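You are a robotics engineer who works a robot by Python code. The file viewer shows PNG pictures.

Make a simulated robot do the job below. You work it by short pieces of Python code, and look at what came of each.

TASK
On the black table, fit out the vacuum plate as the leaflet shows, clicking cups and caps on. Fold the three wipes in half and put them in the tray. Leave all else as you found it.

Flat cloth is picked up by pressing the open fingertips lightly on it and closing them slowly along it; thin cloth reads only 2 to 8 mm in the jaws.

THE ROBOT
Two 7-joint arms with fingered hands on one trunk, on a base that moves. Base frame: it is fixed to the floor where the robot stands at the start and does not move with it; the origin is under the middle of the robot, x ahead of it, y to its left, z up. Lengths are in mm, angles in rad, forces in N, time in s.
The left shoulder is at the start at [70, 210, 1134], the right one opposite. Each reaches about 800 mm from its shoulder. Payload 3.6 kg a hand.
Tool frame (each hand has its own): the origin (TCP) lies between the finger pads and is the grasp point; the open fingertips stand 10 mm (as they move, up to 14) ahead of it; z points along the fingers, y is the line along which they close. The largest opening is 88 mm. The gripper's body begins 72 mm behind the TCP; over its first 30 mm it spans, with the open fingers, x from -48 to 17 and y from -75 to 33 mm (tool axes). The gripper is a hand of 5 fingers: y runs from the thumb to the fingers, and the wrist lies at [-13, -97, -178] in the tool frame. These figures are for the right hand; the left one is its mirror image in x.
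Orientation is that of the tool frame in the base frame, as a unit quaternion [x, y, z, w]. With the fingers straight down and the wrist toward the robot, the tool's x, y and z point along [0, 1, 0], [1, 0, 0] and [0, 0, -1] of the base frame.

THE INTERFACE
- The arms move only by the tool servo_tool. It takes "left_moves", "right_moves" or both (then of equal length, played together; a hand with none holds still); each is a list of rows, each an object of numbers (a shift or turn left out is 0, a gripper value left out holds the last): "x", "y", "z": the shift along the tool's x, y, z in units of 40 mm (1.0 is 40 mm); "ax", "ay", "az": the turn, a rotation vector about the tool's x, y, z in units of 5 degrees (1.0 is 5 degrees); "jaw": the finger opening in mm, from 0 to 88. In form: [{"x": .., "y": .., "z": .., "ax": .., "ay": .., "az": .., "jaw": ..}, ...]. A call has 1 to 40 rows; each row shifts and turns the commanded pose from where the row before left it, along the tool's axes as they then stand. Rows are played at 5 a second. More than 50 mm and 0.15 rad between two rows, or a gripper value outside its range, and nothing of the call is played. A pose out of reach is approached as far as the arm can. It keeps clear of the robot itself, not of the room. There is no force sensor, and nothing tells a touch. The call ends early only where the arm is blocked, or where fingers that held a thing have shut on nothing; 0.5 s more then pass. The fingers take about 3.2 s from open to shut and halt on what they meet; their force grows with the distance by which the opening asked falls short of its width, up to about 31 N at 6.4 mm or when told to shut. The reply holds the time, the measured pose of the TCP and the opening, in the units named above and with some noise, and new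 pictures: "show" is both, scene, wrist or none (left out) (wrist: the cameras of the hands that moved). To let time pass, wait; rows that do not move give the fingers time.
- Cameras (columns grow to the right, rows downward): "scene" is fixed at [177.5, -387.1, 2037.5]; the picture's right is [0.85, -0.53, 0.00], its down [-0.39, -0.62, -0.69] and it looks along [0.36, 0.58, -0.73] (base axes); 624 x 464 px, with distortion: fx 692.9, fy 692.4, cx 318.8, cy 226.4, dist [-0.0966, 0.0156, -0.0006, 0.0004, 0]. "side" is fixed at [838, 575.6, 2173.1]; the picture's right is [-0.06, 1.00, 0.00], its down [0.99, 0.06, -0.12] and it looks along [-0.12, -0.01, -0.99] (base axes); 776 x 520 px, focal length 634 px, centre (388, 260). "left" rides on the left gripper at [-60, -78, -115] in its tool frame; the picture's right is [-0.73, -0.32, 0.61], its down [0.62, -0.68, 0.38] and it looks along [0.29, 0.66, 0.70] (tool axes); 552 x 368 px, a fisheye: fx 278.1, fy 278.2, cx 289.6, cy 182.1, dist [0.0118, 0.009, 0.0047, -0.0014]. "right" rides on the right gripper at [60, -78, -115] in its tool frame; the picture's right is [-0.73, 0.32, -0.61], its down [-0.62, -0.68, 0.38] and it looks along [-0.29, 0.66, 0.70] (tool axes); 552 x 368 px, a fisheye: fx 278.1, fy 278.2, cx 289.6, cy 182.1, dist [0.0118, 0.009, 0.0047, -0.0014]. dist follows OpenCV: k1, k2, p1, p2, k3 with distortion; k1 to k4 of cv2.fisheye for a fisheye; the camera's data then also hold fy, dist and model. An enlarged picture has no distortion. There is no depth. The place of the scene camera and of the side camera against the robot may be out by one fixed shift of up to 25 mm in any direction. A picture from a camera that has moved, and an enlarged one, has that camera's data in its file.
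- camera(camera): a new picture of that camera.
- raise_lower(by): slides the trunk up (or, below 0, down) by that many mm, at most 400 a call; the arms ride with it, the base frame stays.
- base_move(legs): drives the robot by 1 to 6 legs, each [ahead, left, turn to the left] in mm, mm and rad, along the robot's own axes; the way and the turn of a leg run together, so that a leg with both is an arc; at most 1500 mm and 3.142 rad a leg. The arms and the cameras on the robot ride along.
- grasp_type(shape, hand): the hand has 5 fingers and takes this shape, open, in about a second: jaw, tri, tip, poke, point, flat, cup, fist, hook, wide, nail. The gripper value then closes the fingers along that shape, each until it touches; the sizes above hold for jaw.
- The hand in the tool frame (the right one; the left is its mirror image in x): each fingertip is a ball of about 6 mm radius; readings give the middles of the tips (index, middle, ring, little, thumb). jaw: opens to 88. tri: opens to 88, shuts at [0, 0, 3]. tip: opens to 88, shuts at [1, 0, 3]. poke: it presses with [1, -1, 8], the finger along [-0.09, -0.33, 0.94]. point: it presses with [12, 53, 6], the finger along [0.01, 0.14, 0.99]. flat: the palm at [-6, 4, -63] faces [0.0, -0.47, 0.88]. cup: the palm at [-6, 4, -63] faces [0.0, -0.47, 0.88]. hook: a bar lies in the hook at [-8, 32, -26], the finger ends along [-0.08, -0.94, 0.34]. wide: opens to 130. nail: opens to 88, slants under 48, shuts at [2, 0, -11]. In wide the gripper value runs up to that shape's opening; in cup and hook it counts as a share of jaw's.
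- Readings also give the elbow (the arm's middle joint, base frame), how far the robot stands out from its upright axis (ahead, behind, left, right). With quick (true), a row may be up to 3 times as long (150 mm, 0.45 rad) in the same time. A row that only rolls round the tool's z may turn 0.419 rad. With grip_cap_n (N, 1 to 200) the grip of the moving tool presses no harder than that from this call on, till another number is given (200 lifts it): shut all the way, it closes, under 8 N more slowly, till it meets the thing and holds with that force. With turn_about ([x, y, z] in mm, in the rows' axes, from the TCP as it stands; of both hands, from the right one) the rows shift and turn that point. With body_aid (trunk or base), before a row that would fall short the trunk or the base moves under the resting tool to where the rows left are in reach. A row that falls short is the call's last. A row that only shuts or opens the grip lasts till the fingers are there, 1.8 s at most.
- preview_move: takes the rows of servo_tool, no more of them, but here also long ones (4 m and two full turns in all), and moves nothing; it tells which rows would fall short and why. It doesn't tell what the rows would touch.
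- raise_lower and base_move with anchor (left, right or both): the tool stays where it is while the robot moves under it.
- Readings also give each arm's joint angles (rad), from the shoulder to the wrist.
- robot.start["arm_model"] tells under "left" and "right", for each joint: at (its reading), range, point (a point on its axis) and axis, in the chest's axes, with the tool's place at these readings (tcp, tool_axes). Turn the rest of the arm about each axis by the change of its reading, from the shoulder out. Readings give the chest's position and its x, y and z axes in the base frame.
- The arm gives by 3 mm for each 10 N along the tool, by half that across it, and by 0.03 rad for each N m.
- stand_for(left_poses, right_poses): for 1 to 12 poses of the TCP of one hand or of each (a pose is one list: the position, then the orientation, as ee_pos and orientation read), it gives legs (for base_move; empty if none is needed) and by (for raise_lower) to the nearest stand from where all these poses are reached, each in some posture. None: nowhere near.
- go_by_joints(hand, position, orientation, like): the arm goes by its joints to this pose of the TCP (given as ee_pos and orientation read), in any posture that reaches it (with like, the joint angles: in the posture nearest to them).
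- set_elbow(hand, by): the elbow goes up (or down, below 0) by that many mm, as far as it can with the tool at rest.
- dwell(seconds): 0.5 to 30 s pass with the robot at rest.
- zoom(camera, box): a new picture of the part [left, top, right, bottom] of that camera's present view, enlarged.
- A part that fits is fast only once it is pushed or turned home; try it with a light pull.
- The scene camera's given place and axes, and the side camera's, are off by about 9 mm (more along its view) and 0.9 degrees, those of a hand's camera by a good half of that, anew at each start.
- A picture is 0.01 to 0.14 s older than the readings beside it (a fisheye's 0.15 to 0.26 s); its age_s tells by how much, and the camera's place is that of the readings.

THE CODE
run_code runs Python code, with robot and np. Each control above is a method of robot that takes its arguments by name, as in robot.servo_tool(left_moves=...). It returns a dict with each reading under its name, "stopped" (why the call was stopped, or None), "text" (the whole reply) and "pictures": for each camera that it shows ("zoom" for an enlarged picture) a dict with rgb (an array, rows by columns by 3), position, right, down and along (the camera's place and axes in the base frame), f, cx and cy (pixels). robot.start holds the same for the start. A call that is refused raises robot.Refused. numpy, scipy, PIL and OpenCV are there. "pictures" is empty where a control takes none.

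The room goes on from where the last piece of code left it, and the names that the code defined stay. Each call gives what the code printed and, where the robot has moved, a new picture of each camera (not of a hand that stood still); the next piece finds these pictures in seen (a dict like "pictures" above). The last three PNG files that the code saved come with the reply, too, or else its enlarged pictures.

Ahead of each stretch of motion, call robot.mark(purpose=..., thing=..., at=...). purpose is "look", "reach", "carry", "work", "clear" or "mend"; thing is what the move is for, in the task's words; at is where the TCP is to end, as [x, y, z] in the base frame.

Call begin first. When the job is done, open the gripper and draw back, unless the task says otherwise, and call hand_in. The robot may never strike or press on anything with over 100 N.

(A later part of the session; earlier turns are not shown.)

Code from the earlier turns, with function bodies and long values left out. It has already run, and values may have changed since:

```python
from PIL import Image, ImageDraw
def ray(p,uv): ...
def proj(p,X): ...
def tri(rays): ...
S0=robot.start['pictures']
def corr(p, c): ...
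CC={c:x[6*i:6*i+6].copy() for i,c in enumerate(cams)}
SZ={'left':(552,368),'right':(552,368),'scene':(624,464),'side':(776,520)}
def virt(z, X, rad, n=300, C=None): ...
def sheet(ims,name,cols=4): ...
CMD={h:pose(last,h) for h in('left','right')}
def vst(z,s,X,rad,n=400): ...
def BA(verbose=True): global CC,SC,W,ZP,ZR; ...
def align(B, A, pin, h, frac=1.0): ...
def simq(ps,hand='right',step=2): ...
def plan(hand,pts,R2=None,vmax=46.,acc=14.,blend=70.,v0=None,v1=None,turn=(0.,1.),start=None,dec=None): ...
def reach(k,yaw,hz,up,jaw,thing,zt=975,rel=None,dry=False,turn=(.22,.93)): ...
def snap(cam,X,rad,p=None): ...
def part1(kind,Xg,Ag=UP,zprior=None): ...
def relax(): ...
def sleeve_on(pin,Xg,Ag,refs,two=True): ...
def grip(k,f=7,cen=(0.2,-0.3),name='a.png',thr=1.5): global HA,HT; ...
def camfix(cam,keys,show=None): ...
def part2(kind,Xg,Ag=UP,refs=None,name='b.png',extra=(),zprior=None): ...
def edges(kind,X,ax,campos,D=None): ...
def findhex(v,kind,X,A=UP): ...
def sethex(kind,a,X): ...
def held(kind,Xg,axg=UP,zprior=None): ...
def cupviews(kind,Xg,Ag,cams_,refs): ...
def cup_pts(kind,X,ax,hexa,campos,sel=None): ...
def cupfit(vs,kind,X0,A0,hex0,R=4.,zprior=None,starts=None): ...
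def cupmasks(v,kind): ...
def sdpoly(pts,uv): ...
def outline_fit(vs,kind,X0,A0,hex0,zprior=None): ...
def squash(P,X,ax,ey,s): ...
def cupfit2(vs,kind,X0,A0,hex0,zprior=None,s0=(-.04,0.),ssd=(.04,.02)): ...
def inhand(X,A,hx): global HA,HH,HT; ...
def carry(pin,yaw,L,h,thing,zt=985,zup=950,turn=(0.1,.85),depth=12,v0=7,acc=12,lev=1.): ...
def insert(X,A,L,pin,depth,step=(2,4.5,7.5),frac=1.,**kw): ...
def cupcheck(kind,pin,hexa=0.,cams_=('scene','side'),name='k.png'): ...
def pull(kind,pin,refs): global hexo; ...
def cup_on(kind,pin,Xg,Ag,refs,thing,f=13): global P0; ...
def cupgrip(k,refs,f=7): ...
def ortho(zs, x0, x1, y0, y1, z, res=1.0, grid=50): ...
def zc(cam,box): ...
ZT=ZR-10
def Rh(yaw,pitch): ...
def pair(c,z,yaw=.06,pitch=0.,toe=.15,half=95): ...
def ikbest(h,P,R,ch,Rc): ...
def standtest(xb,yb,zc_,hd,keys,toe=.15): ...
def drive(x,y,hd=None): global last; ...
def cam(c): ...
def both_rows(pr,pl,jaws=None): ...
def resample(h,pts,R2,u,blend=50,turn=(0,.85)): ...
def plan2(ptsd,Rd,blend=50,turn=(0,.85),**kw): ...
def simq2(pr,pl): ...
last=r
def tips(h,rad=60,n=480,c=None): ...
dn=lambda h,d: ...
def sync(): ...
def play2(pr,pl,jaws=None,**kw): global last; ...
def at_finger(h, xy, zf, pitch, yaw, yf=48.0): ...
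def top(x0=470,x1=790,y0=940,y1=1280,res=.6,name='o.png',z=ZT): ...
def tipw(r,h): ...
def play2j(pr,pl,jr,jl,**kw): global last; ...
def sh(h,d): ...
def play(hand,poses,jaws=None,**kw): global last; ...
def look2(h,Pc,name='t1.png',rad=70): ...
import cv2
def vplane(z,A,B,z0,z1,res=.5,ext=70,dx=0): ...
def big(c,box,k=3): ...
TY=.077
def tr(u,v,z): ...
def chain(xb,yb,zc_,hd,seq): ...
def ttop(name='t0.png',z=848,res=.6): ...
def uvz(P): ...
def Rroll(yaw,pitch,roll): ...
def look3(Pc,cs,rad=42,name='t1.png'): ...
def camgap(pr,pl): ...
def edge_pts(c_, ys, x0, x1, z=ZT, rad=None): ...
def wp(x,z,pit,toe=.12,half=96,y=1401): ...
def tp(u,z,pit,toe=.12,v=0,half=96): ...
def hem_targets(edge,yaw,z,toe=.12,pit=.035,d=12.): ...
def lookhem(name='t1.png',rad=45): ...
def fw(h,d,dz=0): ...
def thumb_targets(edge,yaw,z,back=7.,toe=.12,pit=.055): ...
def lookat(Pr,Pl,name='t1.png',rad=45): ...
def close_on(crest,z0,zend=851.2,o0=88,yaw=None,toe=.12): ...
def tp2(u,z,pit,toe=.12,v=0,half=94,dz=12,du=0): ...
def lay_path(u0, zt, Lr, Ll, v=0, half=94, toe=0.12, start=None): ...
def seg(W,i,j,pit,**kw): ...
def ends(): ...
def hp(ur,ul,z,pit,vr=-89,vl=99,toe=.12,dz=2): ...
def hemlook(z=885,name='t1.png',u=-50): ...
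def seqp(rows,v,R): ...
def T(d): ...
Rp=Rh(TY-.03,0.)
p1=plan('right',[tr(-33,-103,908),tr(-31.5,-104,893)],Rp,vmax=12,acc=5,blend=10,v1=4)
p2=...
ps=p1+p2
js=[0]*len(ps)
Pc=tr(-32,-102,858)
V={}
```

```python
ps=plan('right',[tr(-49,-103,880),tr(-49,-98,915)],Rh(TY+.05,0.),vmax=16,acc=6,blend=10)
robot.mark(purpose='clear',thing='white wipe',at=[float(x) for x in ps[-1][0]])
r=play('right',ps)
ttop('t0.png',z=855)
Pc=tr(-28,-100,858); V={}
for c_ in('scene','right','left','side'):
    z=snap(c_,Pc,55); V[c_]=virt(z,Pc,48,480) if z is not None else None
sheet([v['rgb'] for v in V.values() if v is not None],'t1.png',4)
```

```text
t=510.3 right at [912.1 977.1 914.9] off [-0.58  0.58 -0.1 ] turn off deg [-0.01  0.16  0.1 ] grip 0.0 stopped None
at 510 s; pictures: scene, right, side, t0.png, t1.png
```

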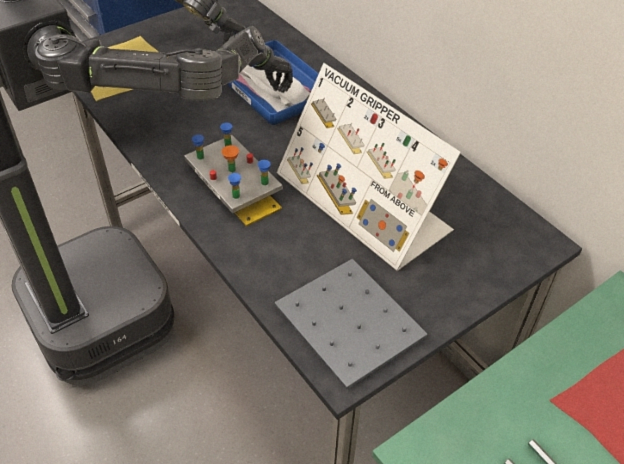

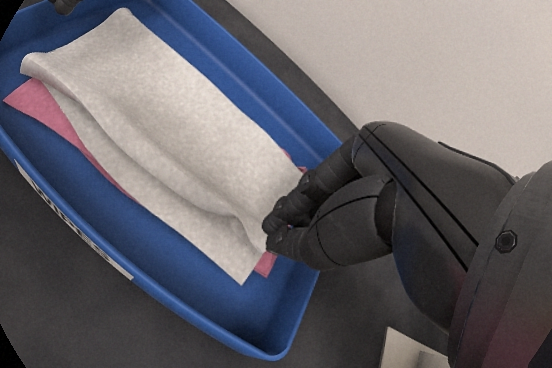

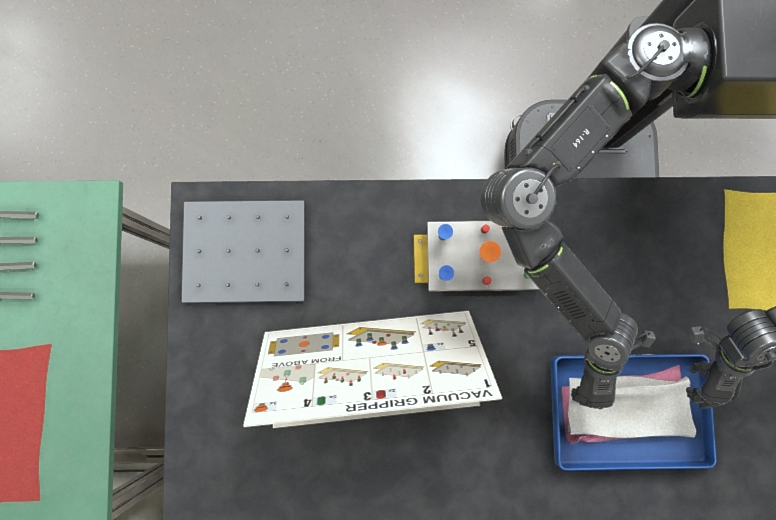

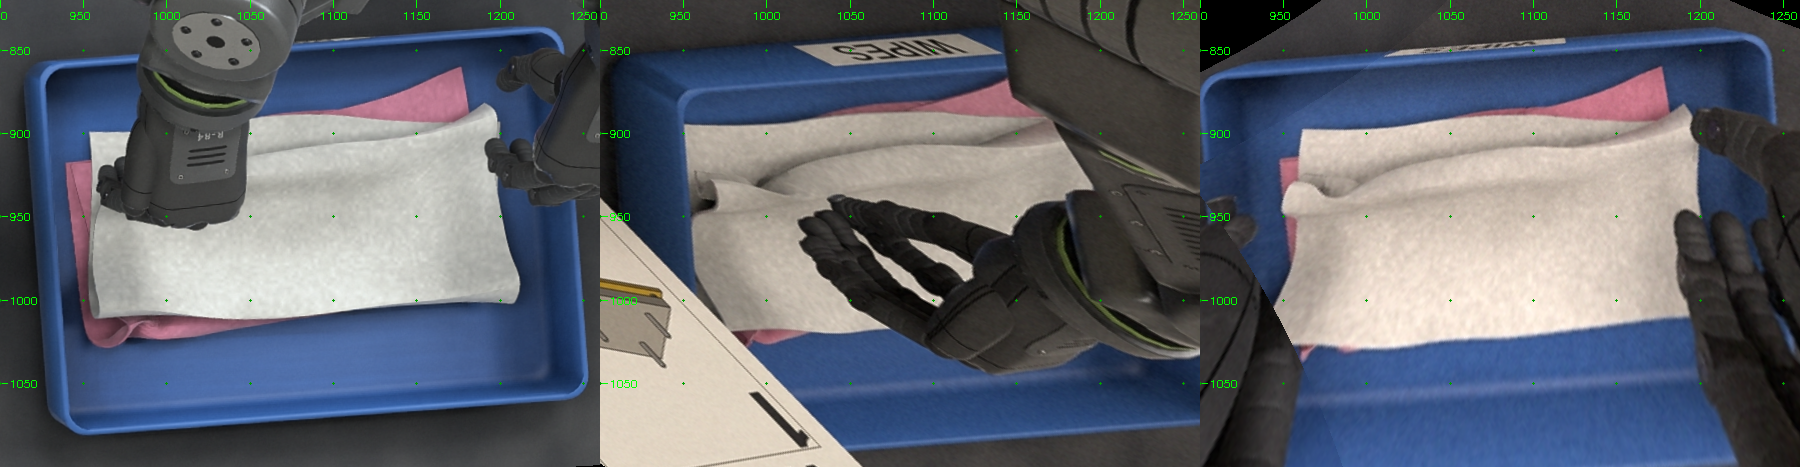

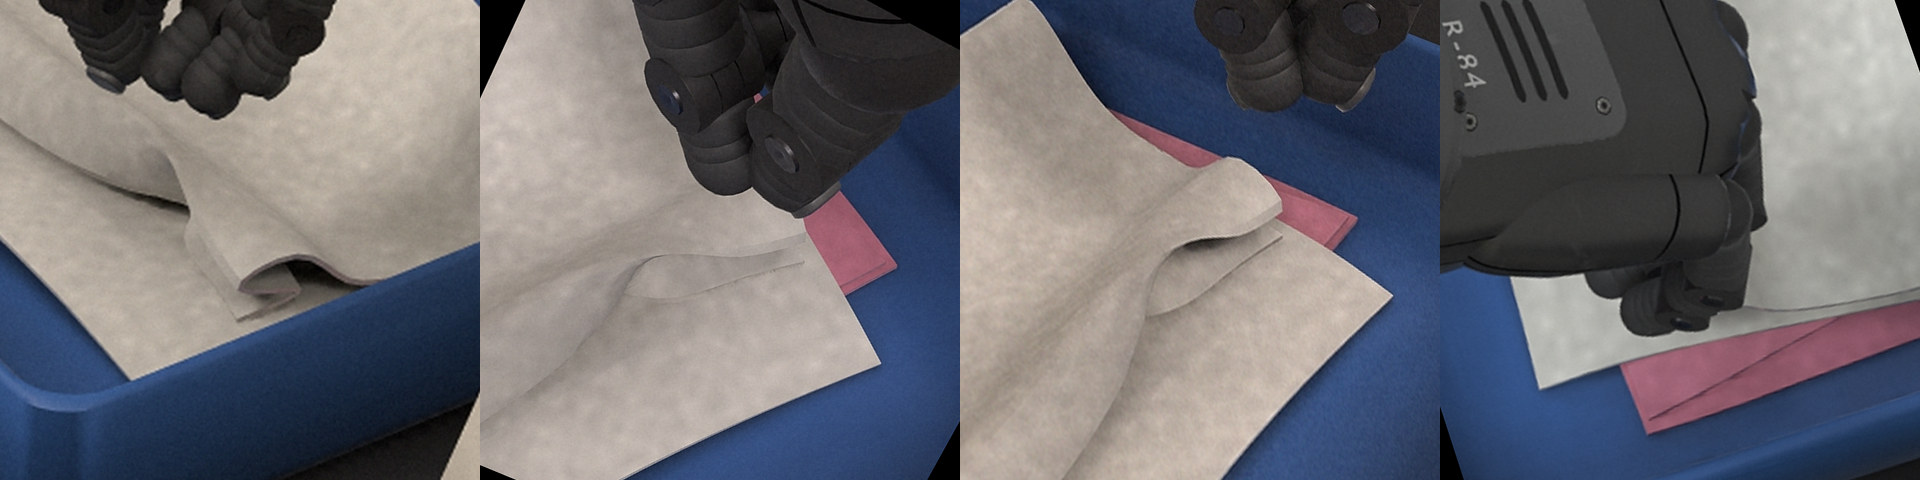

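```python
Yy=.06
edge={'right':(486,1304),'left':(474,1494)}
tt=thumb_targets(edge,Yy,{'right':848.6,'left':847.4}) if False else None
T0=thumb_targets(edge,Yy,849.)
Th={h:(T0[h][0]+[0,0,60],T0[h][1]) for h in T0}
Tl=pair(np.array([560,1400.]),1130,yaw=Yy,pitch=.2,toe=.12,half=94)
for xb,yb in((140,1376),(120,1376),(100,1380)):
    print(xb,yb); chain(xb,yb,1184,.058,[('above',Th),('grasp',T0),('lift',Tl)])
print(last['chest position'],last['stands out'])
z1=robot.zoom(camera='scene',box=[40,0,260,165])['pictures']['zoom']; Image.fromarray(z1['rgb']).save('t1.png')
```

```text
140 1376
right above    e0 m0.05 [ 1.89  0.5  -2.35  2.46 -2.6   1.26 -0.99] elbow [ 498. 1055. 1254.]
right grasp    e0 m0.08 [ 1.66  0.51 -2.35  2.35 -2.78  1.31 -1.01] elbow [ 506. 1053. 1188.]
right lift     e0 m0.08 [ 2.58  0.68 -2.17  2.43 -1.9   1.06 -1.43] elbow [ 380. 1004. 1390.]
left above    e0 m0.04 [ 1.87  0.56 -2.34  2.47  0.52 -1.27  2.11] elbow [ 452. 1748. 1247.]
left grasp    e0 m0.09 [ 1.6   0.59 -2.31  2.36  0.33 -1.32  2.06] elbow [ 455. 1756. 1175.]
left lift     e0 m0.07 [ 2.58  0.68 -2.18  2.44  1.24 -1.06  1.72] elbow [ 334. 1771. 1391.]
120 1376
right above    e0 m0.11 [ 1.87  0.54 -2.31  2.4  -2.58  1.22 -1.08] elbow [ 475. 1044. 1247.]
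right grasp    e0 m0.10 [ 1.65  0.54 -2.32  2.29 -2.76  1.25 -1.08] elbow [ 483. 1045. 1186.]
right lift     e0 m0.14 [ 2.52  0.69 -2.16  2.37 -1.92  1.06 -1.49] elbow [ 370. 1003. 1380.]
left above    e0 m0.10 [ 1.86  0.58 -2.31  2.41  0.55 -1.23  2.04] elbow [ 430. 1753. 1244.]
left grasp    e0 m0.15 [ 1.62  0.59 -2.29  2.3   0.36 -1.26  2.02] elbow [ 435. 1756. 1179.]
left lift     e0 m0.14 [ 2.52  0.68 -2.16  2.37  1.22 -1.06  1.67] elbow [ 325. 1772. 1382.]
100 1380
right above    e0 m0.17 [ 1.85  0.59 -2.28  2.34 -2.57  1.18 -1.17] elbow [ 451. 1036. 1240.]
right grasp    e0 m0.12 [ 1.64  0.58 -2.28  2.24 -2.74  1.2  -1.15] elbow [ 458. 1039. 1184.]
right lift     e0 m0.20 [ 2.46  0.71 -2.14  2.31 -1.93  1.06 -1.55] elbow [ 359. 1002. 1368.]
left above    e0 m0.17 [ 1.85  0.57 -2.29  2.34  0.58 -1.18  2.  ] elbow [ 412. 1754. 1243.]
left grasp    e0 m0.21 [ 1.63  0.57 -2.27  2.24  0.4  -1.21  2.  ] elbow [ 418. 1754. 1183.]
left lift     e0 m0.21 [ 2.46  0.66 -2.14  2.3   1.21 -1.06  1.63] elbow [ 319. 1772. 1375.]
[296.9, 1172.8, 1184.0] [650.0, 270.0, 300.0, 500.0]
at 510 s; pictures: t1.png
```

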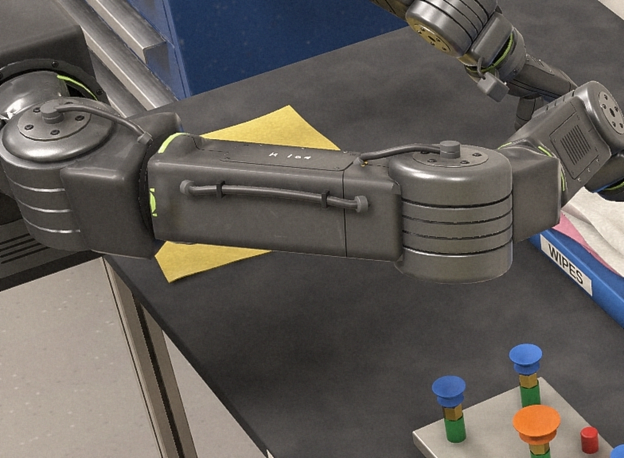

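```python
s=S0['scene']; im=cv2.resize(s['rgb'][:200,:300],None,fx=4,fy=4,interpolation=cv2.INTER_CUBIC)
pc=corr(s,CC['scene'])
for P_,nm in (([450,1600,841],'a'),([450,1755,1180],'elbow'),([450,1755,841],'e841'),([450,1755,0],'e0'),([700,1600,841],'b')):
    uv=proj(pc,[P_])[0]; print(nm,uv.round()); cv2.circle(im,(int(uv[0]*4),int(uv[1]*4)),5,(255,0,0),-1)
Image.fromarray(im).save('t1.png')
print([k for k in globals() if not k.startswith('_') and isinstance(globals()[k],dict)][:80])
```

```text
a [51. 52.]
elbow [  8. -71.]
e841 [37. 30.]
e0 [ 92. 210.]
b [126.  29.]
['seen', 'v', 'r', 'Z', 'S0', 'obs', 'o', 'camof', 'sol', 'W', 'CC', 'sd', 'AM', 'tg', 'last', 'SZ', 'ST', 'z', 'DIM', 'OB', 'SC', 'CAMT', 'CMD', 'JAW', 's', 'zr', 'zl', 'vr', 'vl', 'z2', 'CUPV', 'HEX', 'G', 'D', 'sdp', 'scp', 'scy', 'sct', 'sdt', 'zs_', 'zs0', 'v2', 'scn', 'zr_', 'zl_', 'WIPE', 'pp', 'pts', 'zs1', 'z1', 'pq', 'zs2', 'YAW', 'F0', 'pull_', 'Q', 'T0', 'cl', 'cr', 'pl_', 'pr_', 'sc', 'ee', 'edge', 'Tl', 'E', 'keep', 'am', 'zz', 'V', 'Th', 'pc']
at 510 s; pictures: t1.png
```

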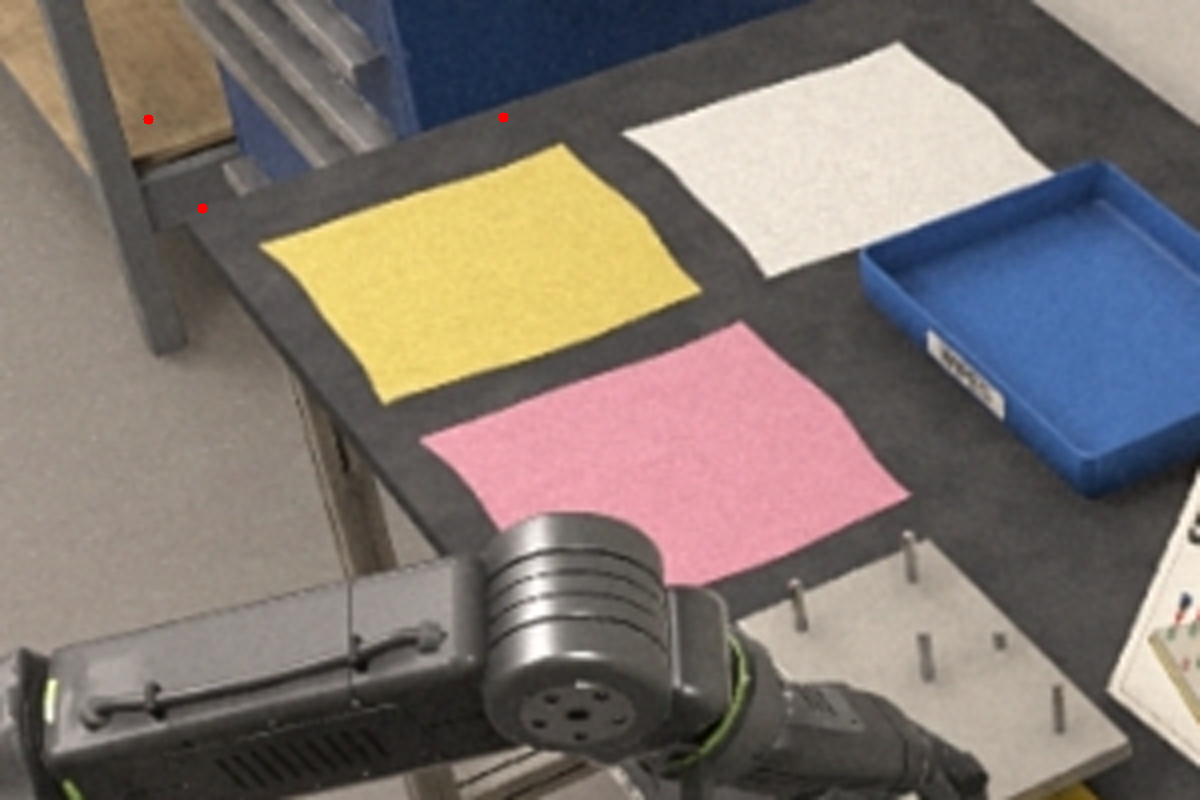

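```python
robot.mark(purpose='reach',thing='yellow wipe',at=[530.,1305.,880.])
r=drive(112,1378,.058)
print(r['chest position'],CMD['right'][0],CMD['left'][0])
ims=[]
zs=[]
for c in('side','scene'):
    uv=proj(corr(S0[c],CC[c]),[[x,y,841] for x in(430,770) for y in(1240,1570)]); lo=np.maximum(uv.min(0),0); hi=np.minimum(uv.max(0),SZ[c]); zs.append(zc(c,[*lo,*hi]))
sheet([ortho([zs[0]],430,770,1240,1570,ZT,.6),ortho([zs[1]],430,770,1240,1570,ZT,.6),ortho([cam('right'),cam('left')],430,770,1240,1570,ZT,.6)],'t0.png'); print(ZT)
```

```text
leg [-170.13  216.63    0.  ] -> [108.6, 1376.2, 0.062] None
[114.2, 1377.0, 1184.1] [ 729.8 1181.4  915.7] [ 706.1 1373.9  924.9]
843.7905493300926
at 513 s; pictures: scene, right, left, side, t0.png
```

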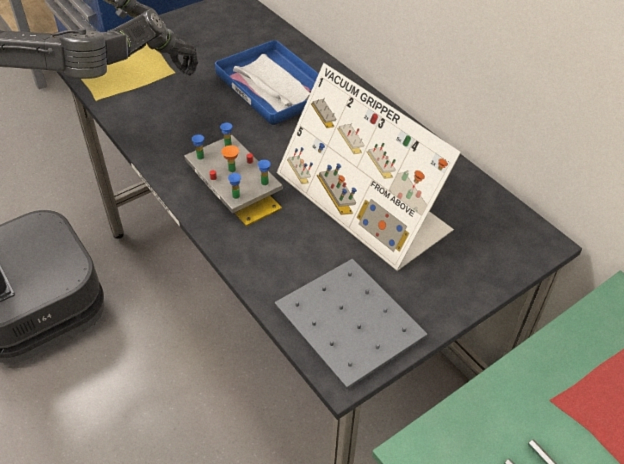

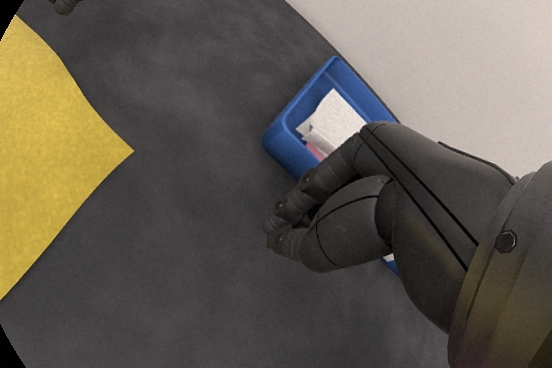

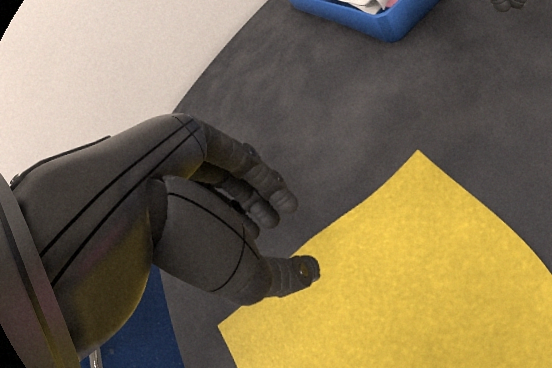

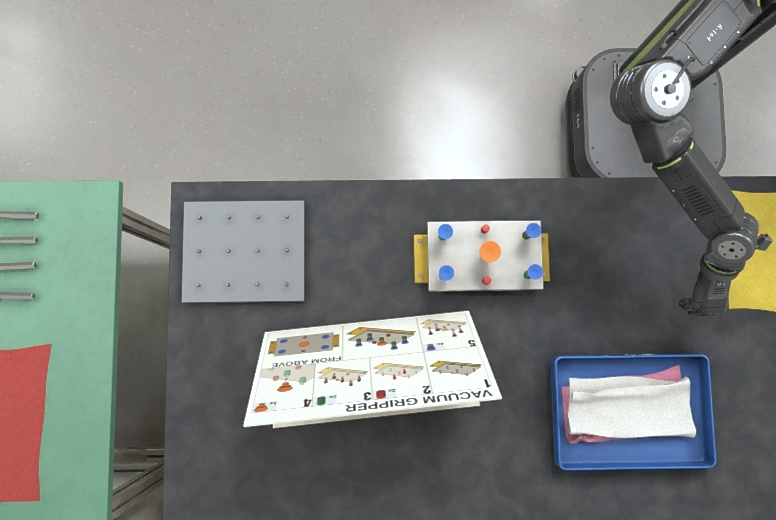

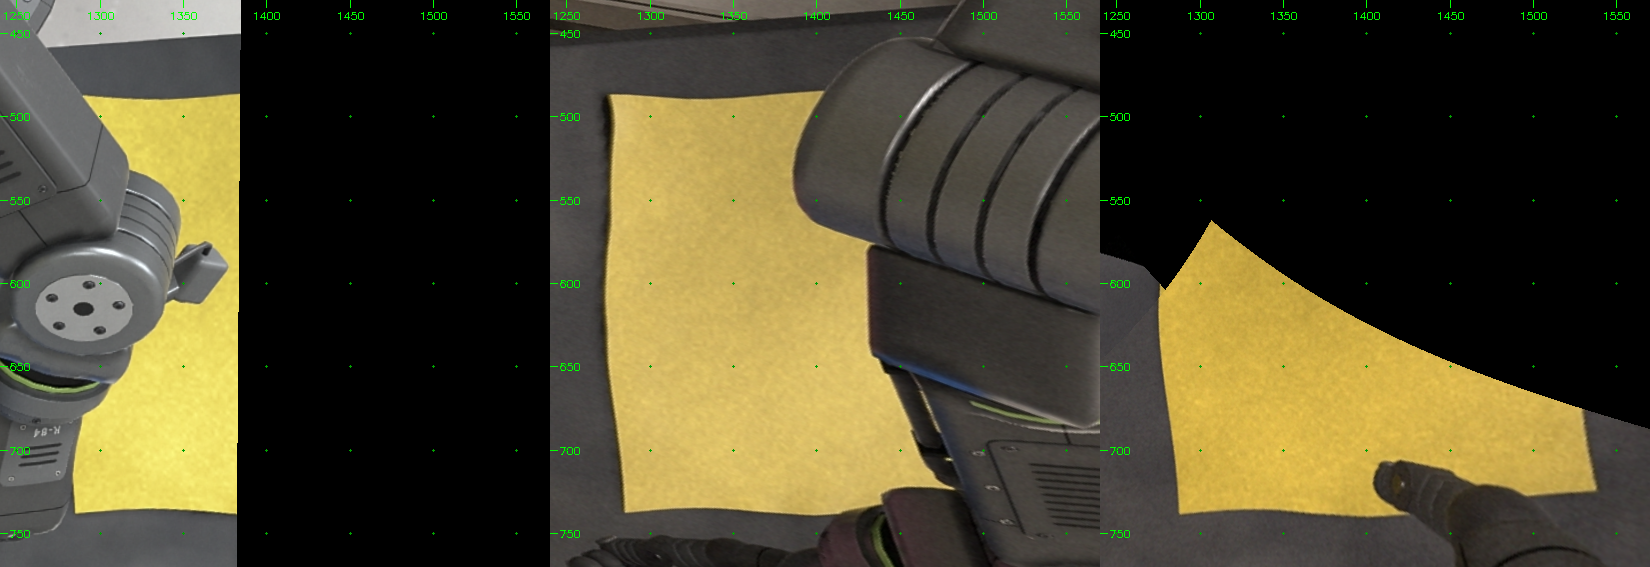

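```python
ims=[]
for c in('side','scene'):
    uv=proj(corr(S0[c],CC[c]),[[x,y,855] for x in(820,1100) for y in(900,1260)]); lo=np.maximum(uv.min(0),0); hi=np.minimum(uv.max(0),SZ[c]); zz=zc(c,[*lo,*hi]); ims.append(ortho([zz],820,1100,900,1260,853,.4))
sheet(ims,'t2.png')
edge={'right':(488,1304),'left':(475,1494)}
T0=thumb_targets(edge,.06,849.)
W={h:[T0[h][0]+[0,0,48]] for h in T0}
pr,pl=plan2(W,{h:T0[h][1] for h in T0},vmax=22,acc=7)
print(len(pr)); simq2(pr,pl); print(camgap(pr,pl))
robot.mark(purpose='reach',thing='yellow wipe',at=[float(x) for x in T0['right'][0]])
r=play2(pr,pl,88)
zs=[]
for c in('side','scene'):
    uv=proj(corr(S0[c],CC[c]),[[x,y,841] for x in(430,640) for y in(1240,1570)]); lo=np.maximum(uv.min(0),0); hi=np.minimum(uv.max(0),SZ[c]); zs.append(zc(c,[*lo,*hi]))
sheet([ortho([zs[0]],430,640,1240,1570,ZT,.4),ortho([zs[1]],430,640,1240,1570,ZT,.4),ortho([cam('right')],430,640,1240,1570,ZT,.4),ortho([cam('left')],430,640,1240,1570,ZT,.4)],'t0.png',2)
```

```text
14
every row is in reach
worst miss 0.0 least margin 0.16 least wrist bend 0.85 end [ 1.82  0.57 -2.3   2.36 -2.61  1.21 -1.11]
worst miss 0.0 least margin 0.15 least wrist bend 1.07 end [ 1.81  0.57 -2.3   2.36  0.52 -1.22  2.02]
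[86, 86, 85, 85, 85, 84, 84, 84, 84, 83, 83, 82, 81, 81]
Traceback (most recent call last):
  File "code187", line 11, in <module>
    r=play2(pr,pl,88)
  File "code92", line 6, in play2
    r=robot.servo_tool(**both_rows(pr,pl,jaws),**kw); last=r; CMD['right']=pr[-1]; CMD['left']=pl[-1]; report(r,'right'); report(r,'left')
                         ~~~~~~~~~^^^^^^^^^^^^
  File "code88", line 9, in both_rows
    return dict(right_moves=torows('right',pr,jaws),left_moves=torows('left',pl,jaws))
                            ~~~~~~^^^^^^^^^^^^^^^^^
  File "code15", line 11, in torows
    if jaws is not None and jaws[i] is not None: row['jaw']=jaws[i]
                            ~~~~^^^
TypeError: 'int' object is not subscriptable
at 513 s; pictures: scene, side, t2.png
```

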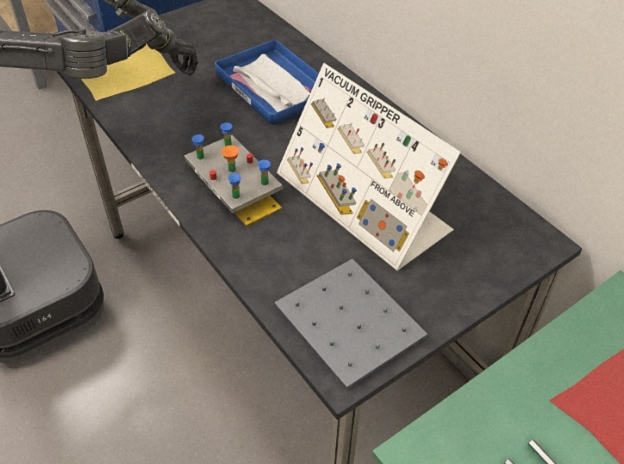

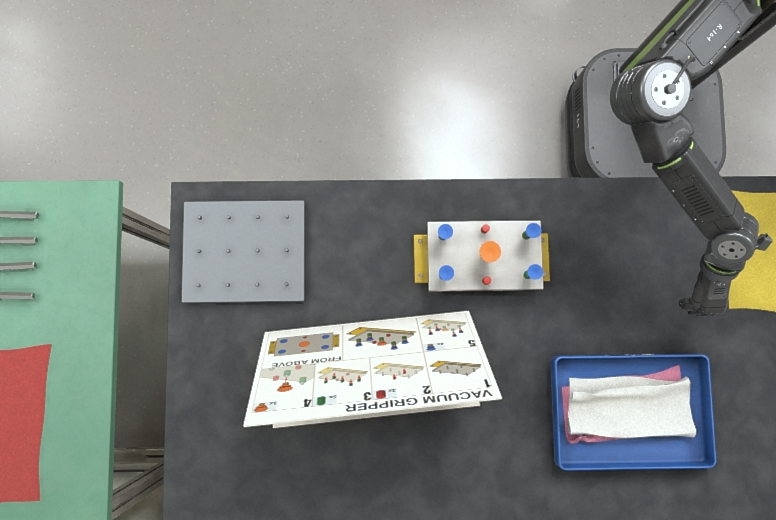

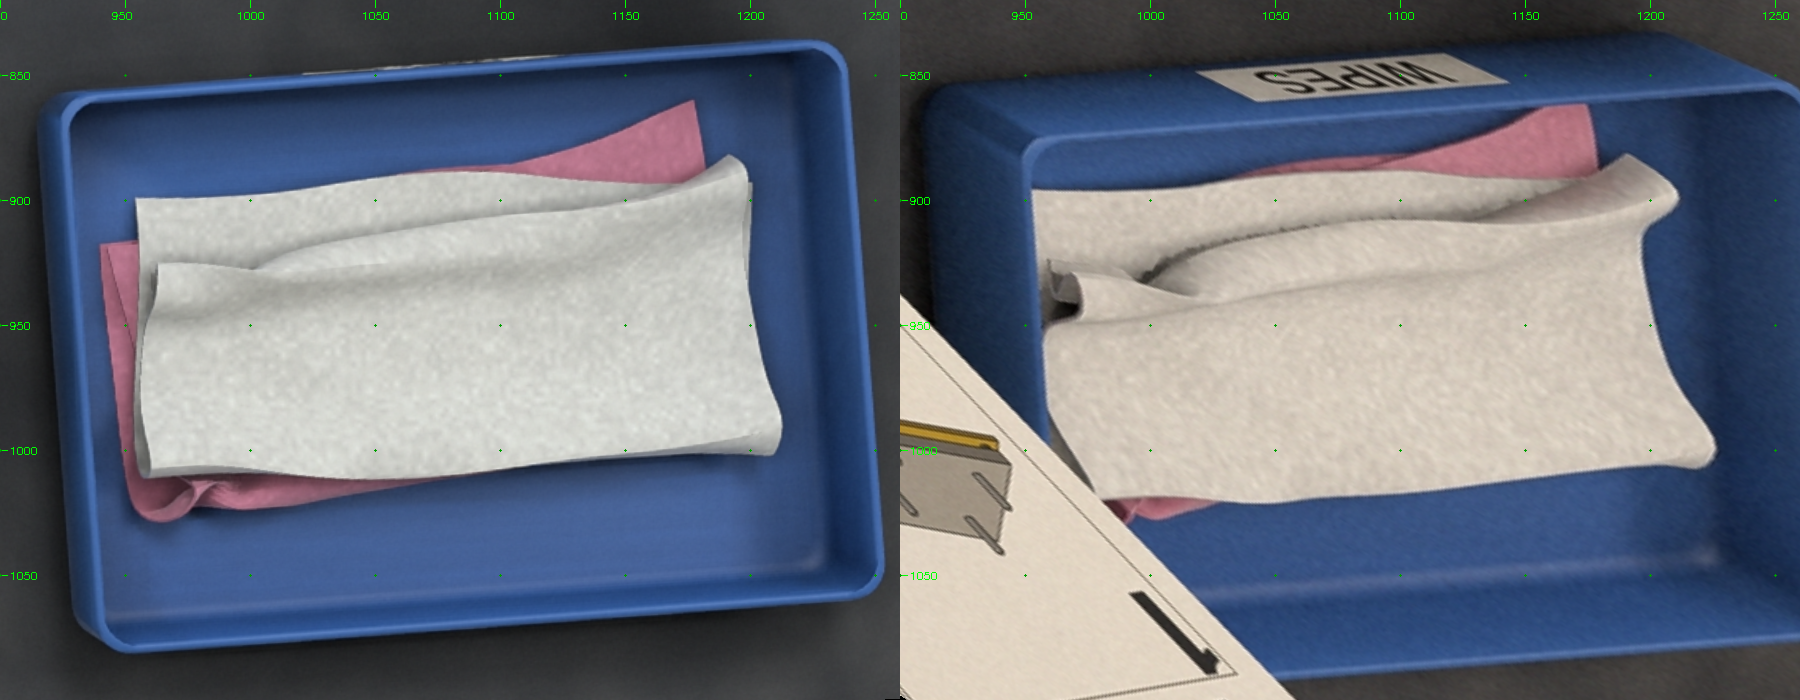

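```python
r=play2(pr,pl,[88]*len(pr))
def ytop(name='t0.png',x1=640):
    zs=[]
    for c in('side','scene'):
        uv=proj(corr(S0[c],CC[c]),[[x,y,841] for x in(430,x1) for y in(1240,1570)]); lo=np.maximum(uv.min(0),0); hi=np.minimum(uv.max(0),SZ[c]); zs.append(zc(c,[*lo,*hi]))
    sheet([ortho([zs[0]],430,x1,1240,1570,ZT,.4),ortho([zs[1]],430,x1,1240,1570,ZT,.4),ortho([cam('right')],430,x1,1240,1570,ZT,.4),ortho([cam('left')],430,x1,1240,1570,ZT,.4)],name,2)
ytop()
for c_,ys in(('right',[1285,1295,1305,1315,1330]),('left',[1470,1485,1495,1505,1515]),('side',[1285,1295,1305,1315])):
    print(c_,edge_pts(c_,ys,460,505))
print(tipw(last,'right'),tipw(last,'left'))
```

```text
t=516.7 right at [ 531.5 1310.6  896.3] off [ 1.19 -1.1  -0.7 ] turn off deg [-0.21  0.12 -0.09] grip 81.6 stopped None
t=516.7 left at [ 518.7 1490.7  896.1] off [ 0.78 -0.72 -0.9 ] turn off deg [0.18 0.15 0.04] grip 82.9 stopped None
right [487.  487.5 488.5 489.2 490. ]
left [483.  480.8 478.8 476.5 490.5]
side [487.  487.8 488.5 489.2]
[[ 579.1 1324.   896.3]
 [ 583.  1310.6  896.1]
 [ 584.9 1297.2  899.3]
 [ 584.7 1283.8  914.9]
 [ 481.8 1301.6  892.4]] [[ 567.7 1482.7  896.2]
 [ 569.  1496.3  896. ]
 [ 570.6 1511.1  898.6]
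 [ 568.  1523.7  915.1]
 [ 467.9 1493.8  892. ]]
at 521 s; pictures: scene, right, left, side, t0.png
```

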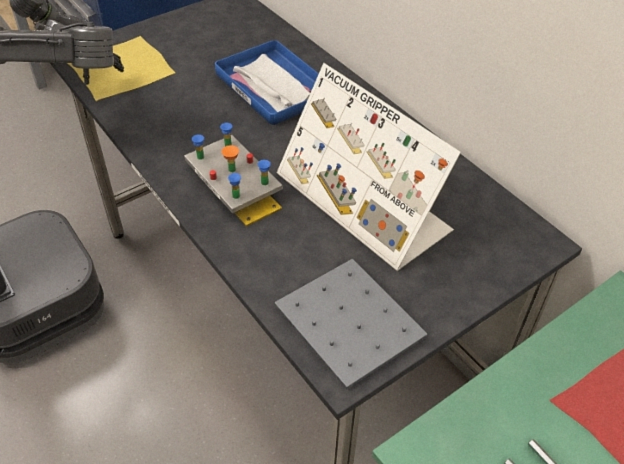

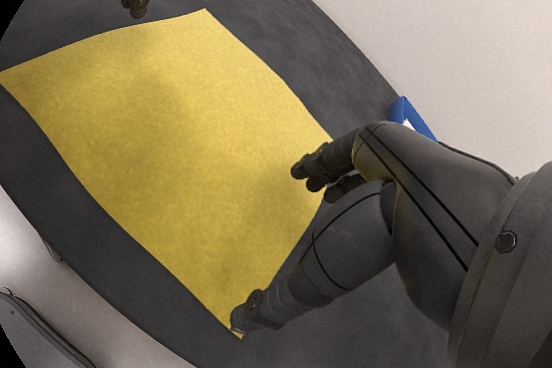

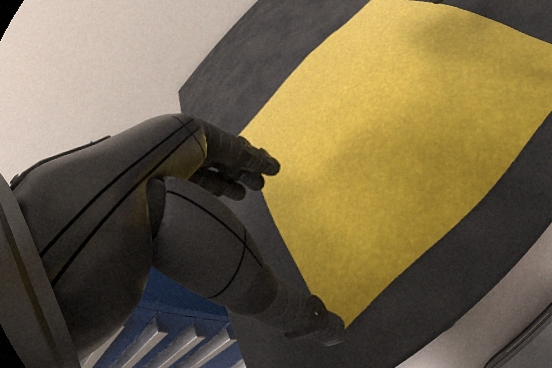

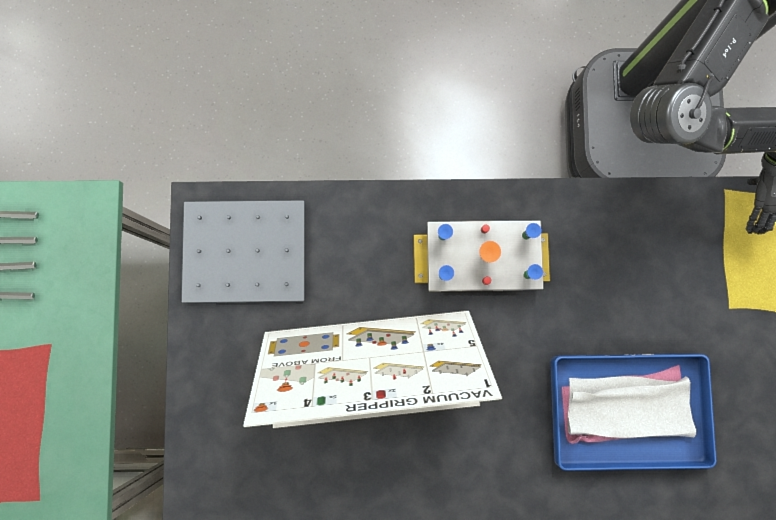

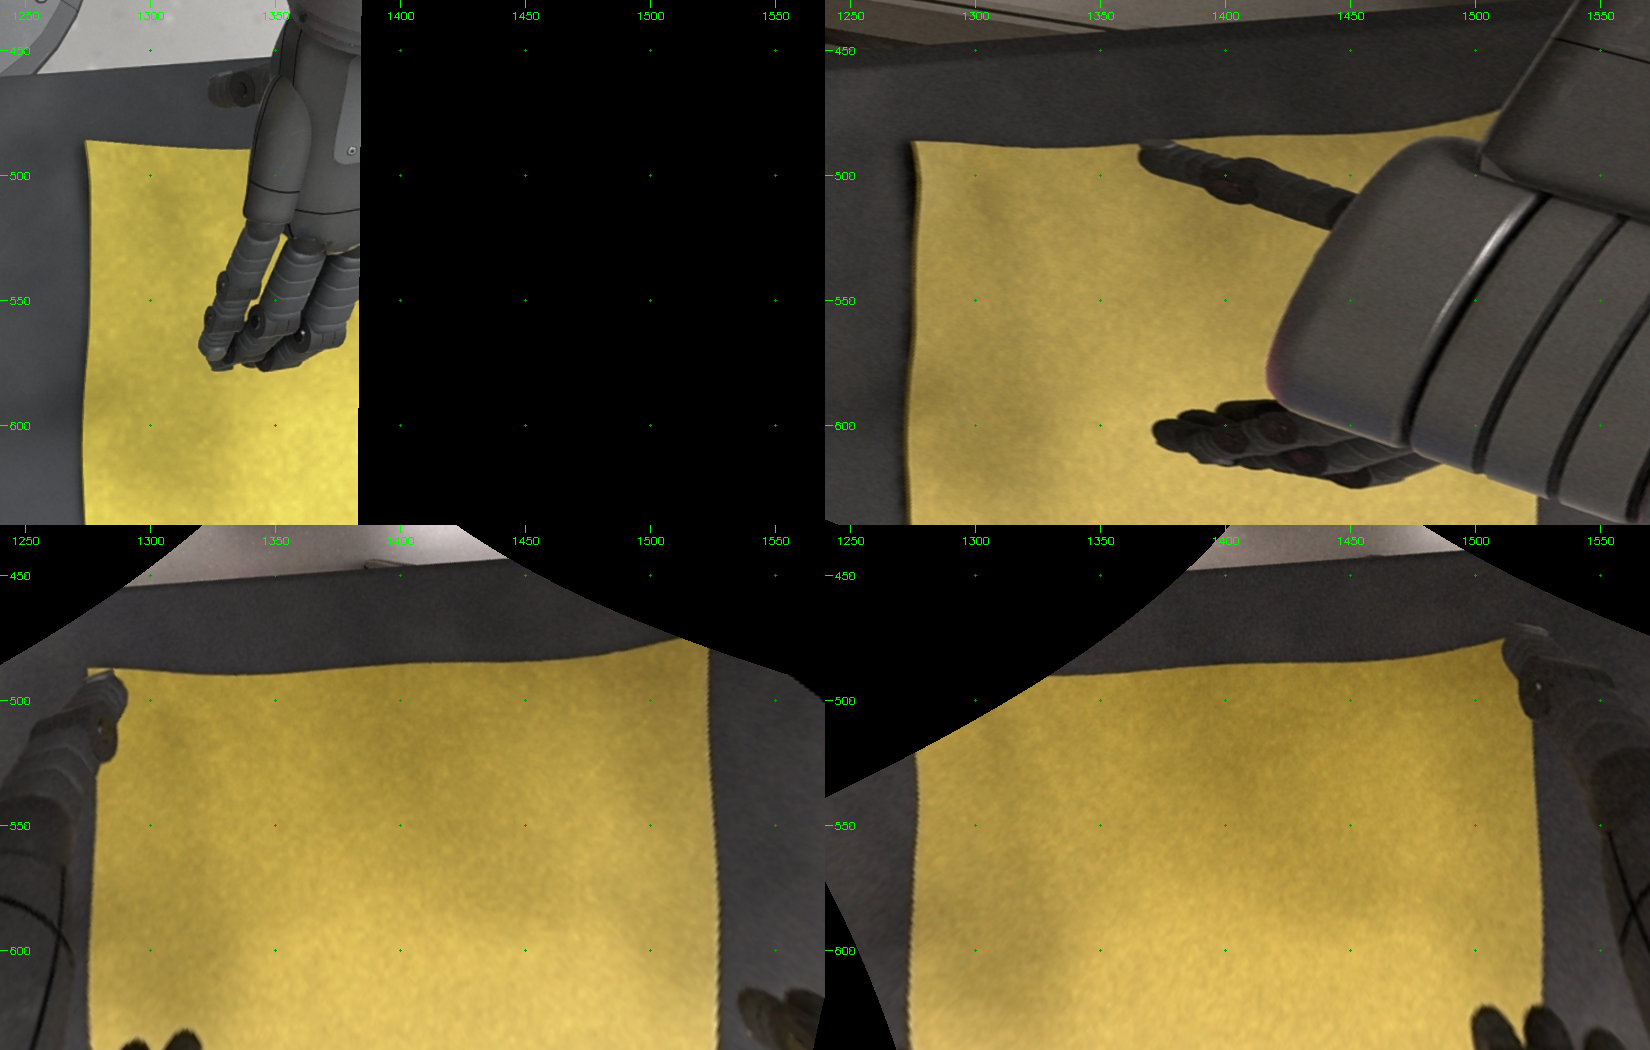

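```python
edge={'right':(487.4,1305),'left':(478,1495.5)}
T0=thumb_targets(edge,.06,849.)
Z0={'right':849.2,'left':848.4}
W={h:[np.r_[T0[h][0][:2],Z0[h]]] for h in T0}
pr,pl=plan2(W,{h:T0[h][1] for h in T0},vmax=14,acc=6,v1=1.5,dec=3)
print(len(pr),[round(p[0][2],1) for p in pr])
r=play2(pr,pl)
print(tipw(last,'right'),tipw(last,'left')); print(last['right_fingertips'],last['left_fingertips'],last['chest position'],last['chest axes'])
lookat([492,1304,843],[482,1495,843],rad=35)
```

```text
7 [np.float64(891.8), np.float64(881.5), np.float64(869.9), np.float64(860.8), np.float64(854.4), np.float64(850.5), np.float64(849.2)]
t=524.8 right at [ 530.8 1311.9  849.4] off [ 1.09 -0.8   0.2 ] turn off deg [ 0.13 -0.01 -0.08] grip 81.6 stopped None
t=524.8 left at [ 521.2 1491.5  848.4] off [ 0.28 -1.42  0.  ] turn off deg [0.1  0.23 0.04] grip 82.9 stopped None
[[ 578.4 1325.3  849.5]
 [ 582.3 1311.9  849.3]
 [ 584.2 1298.5  852.4]
 [ 584.  1285.   868. ]
 [ 481.2 1302.9  845.3]] [[ 570.2 1483.5  848.4]
 [ 571.5 1497.1  848.2]
 [ 573.1 1512.   850.8]
 [ 570.5 1524.5  867.3]
 [ 470.3 1494.9  845.1]]
[[4.7, 49.1, 2.6], [-9.1, 50.6, 2.9], [-22.7, 50.3, -0.3], [-35.9, 48.5, -16.0], [0.0, -50.6, 1.3]] [[-5.1, 49.3, 2.5], [8.6, 49.8, 2.7], [23.5, 50.7, 0.2], [35.9, 48.2, -16.4], [0.4, -51.1, 0.7]] [113.8, 1377.4, 1184.8] [[0.9981, 0.0615, -0.0025], [-0.0615, 0.9981, 0.0], [0.0024, 0.0001, 1.0]]
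at 526 s; pictures: scene, right, left, side, t1.png
```

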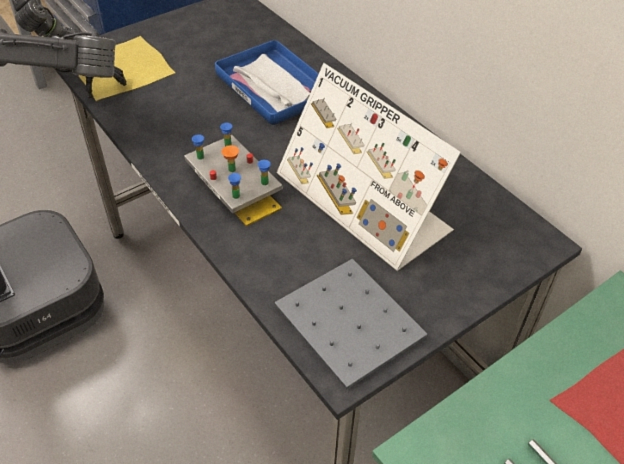

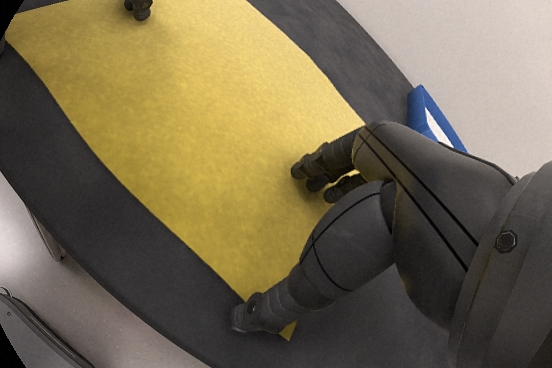

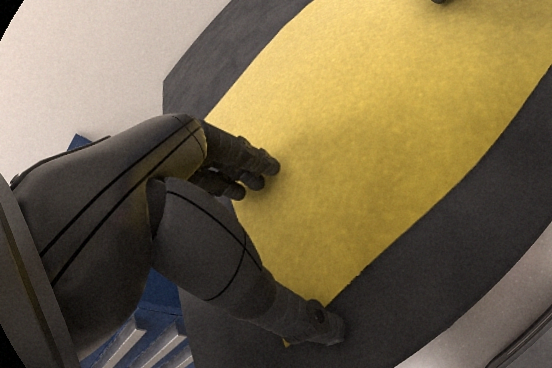

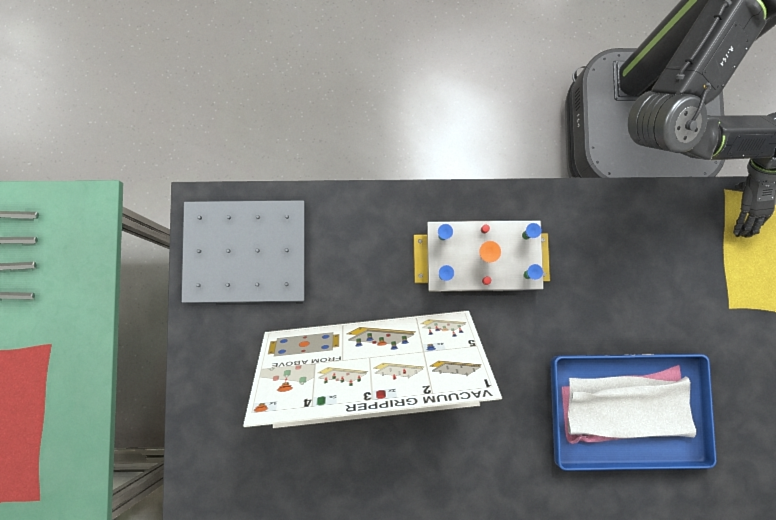

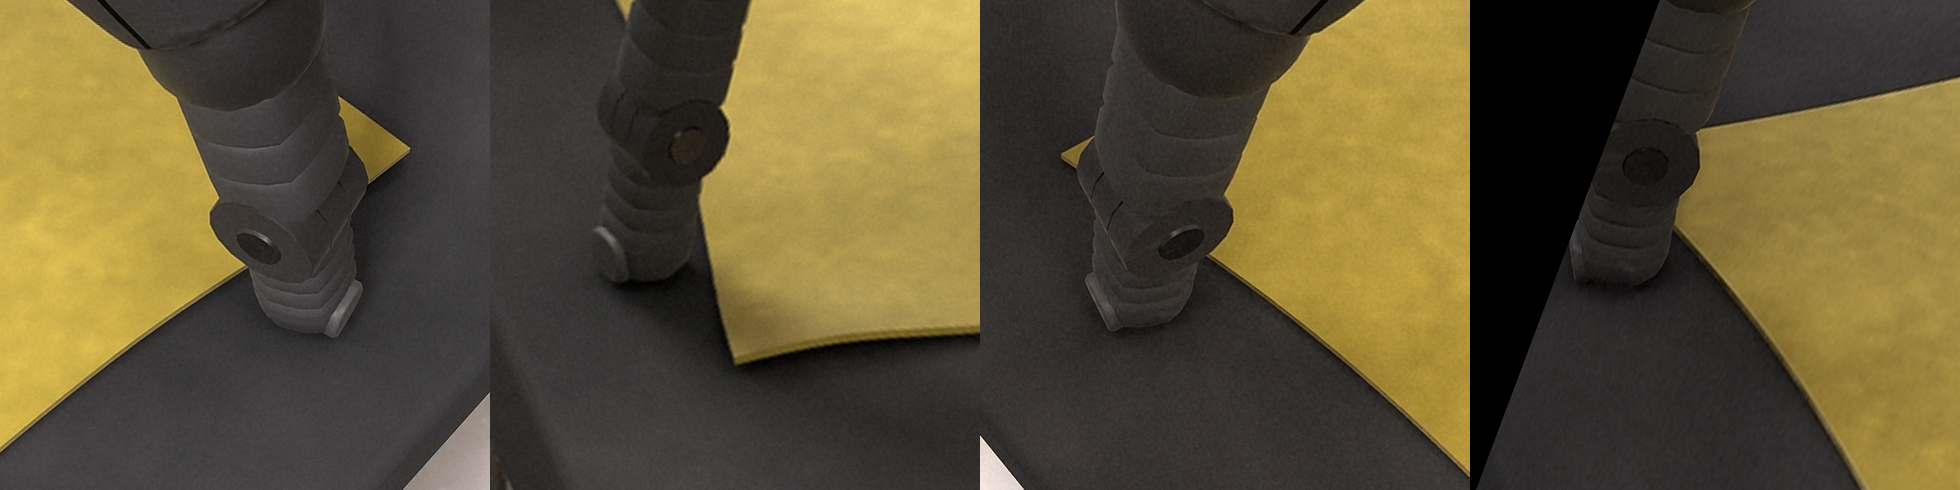

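```python
Z0={'right':848.5,'left':847.7}
ps={}
for h,s in(('right',1),('left',-1)):
    e_=np.array([np.cos(.06),np.sin(.06)]); P0,R0=CMD[h]
    ps[h]=[(np.r_[P0[:2]+d*e_,Z0[h]],R0) for d in(1,3.5,6.5,10,13.5,17,20,22)]
robot.mark(purpose='work',thing='yellow wipe',at=[float(x) for x in ps['right'][-1][0]])
r=play2(ps['right'],ps['left'])
print(tipw(last,'right'),tipw(last,'left'))
lookat([515,1304,848],[505,1495,848],rad=42); ytop()
```

```text
t=528.2 right at [ 552.2 1313.4  849.1] off [ 0.53 -0.62  0.6 ] turn off deg [ 0.11  0.15 -0.08] grip 79.4 stopped None
t=528.2 left at [ 541.8 1492.3  848.3] off [-1.08 -1.94  0.6 ] turn off deg [ 0.03  0.47 -0.05] grip 80.3 stopped None
[[ 599.8 1326.8  849.1]
 [ 603.7 1313.4  848.9]
 [ 605.6 1300.   852. ]
 [ 605.4 1286.5  867.5]
 [ 502.6 1305.7  845.3]] [[ 590.8 1484.2  848.1]
 [ 592.1 1497.9  847.9]
 [ 593.8 1512.7  850.5]
 [ 591.3 1525.3  866.9]
 [ 491.1 1494.4  844.6]]
at 530 s; pictures: scene, right, left, side, t1.png, t0.png
```

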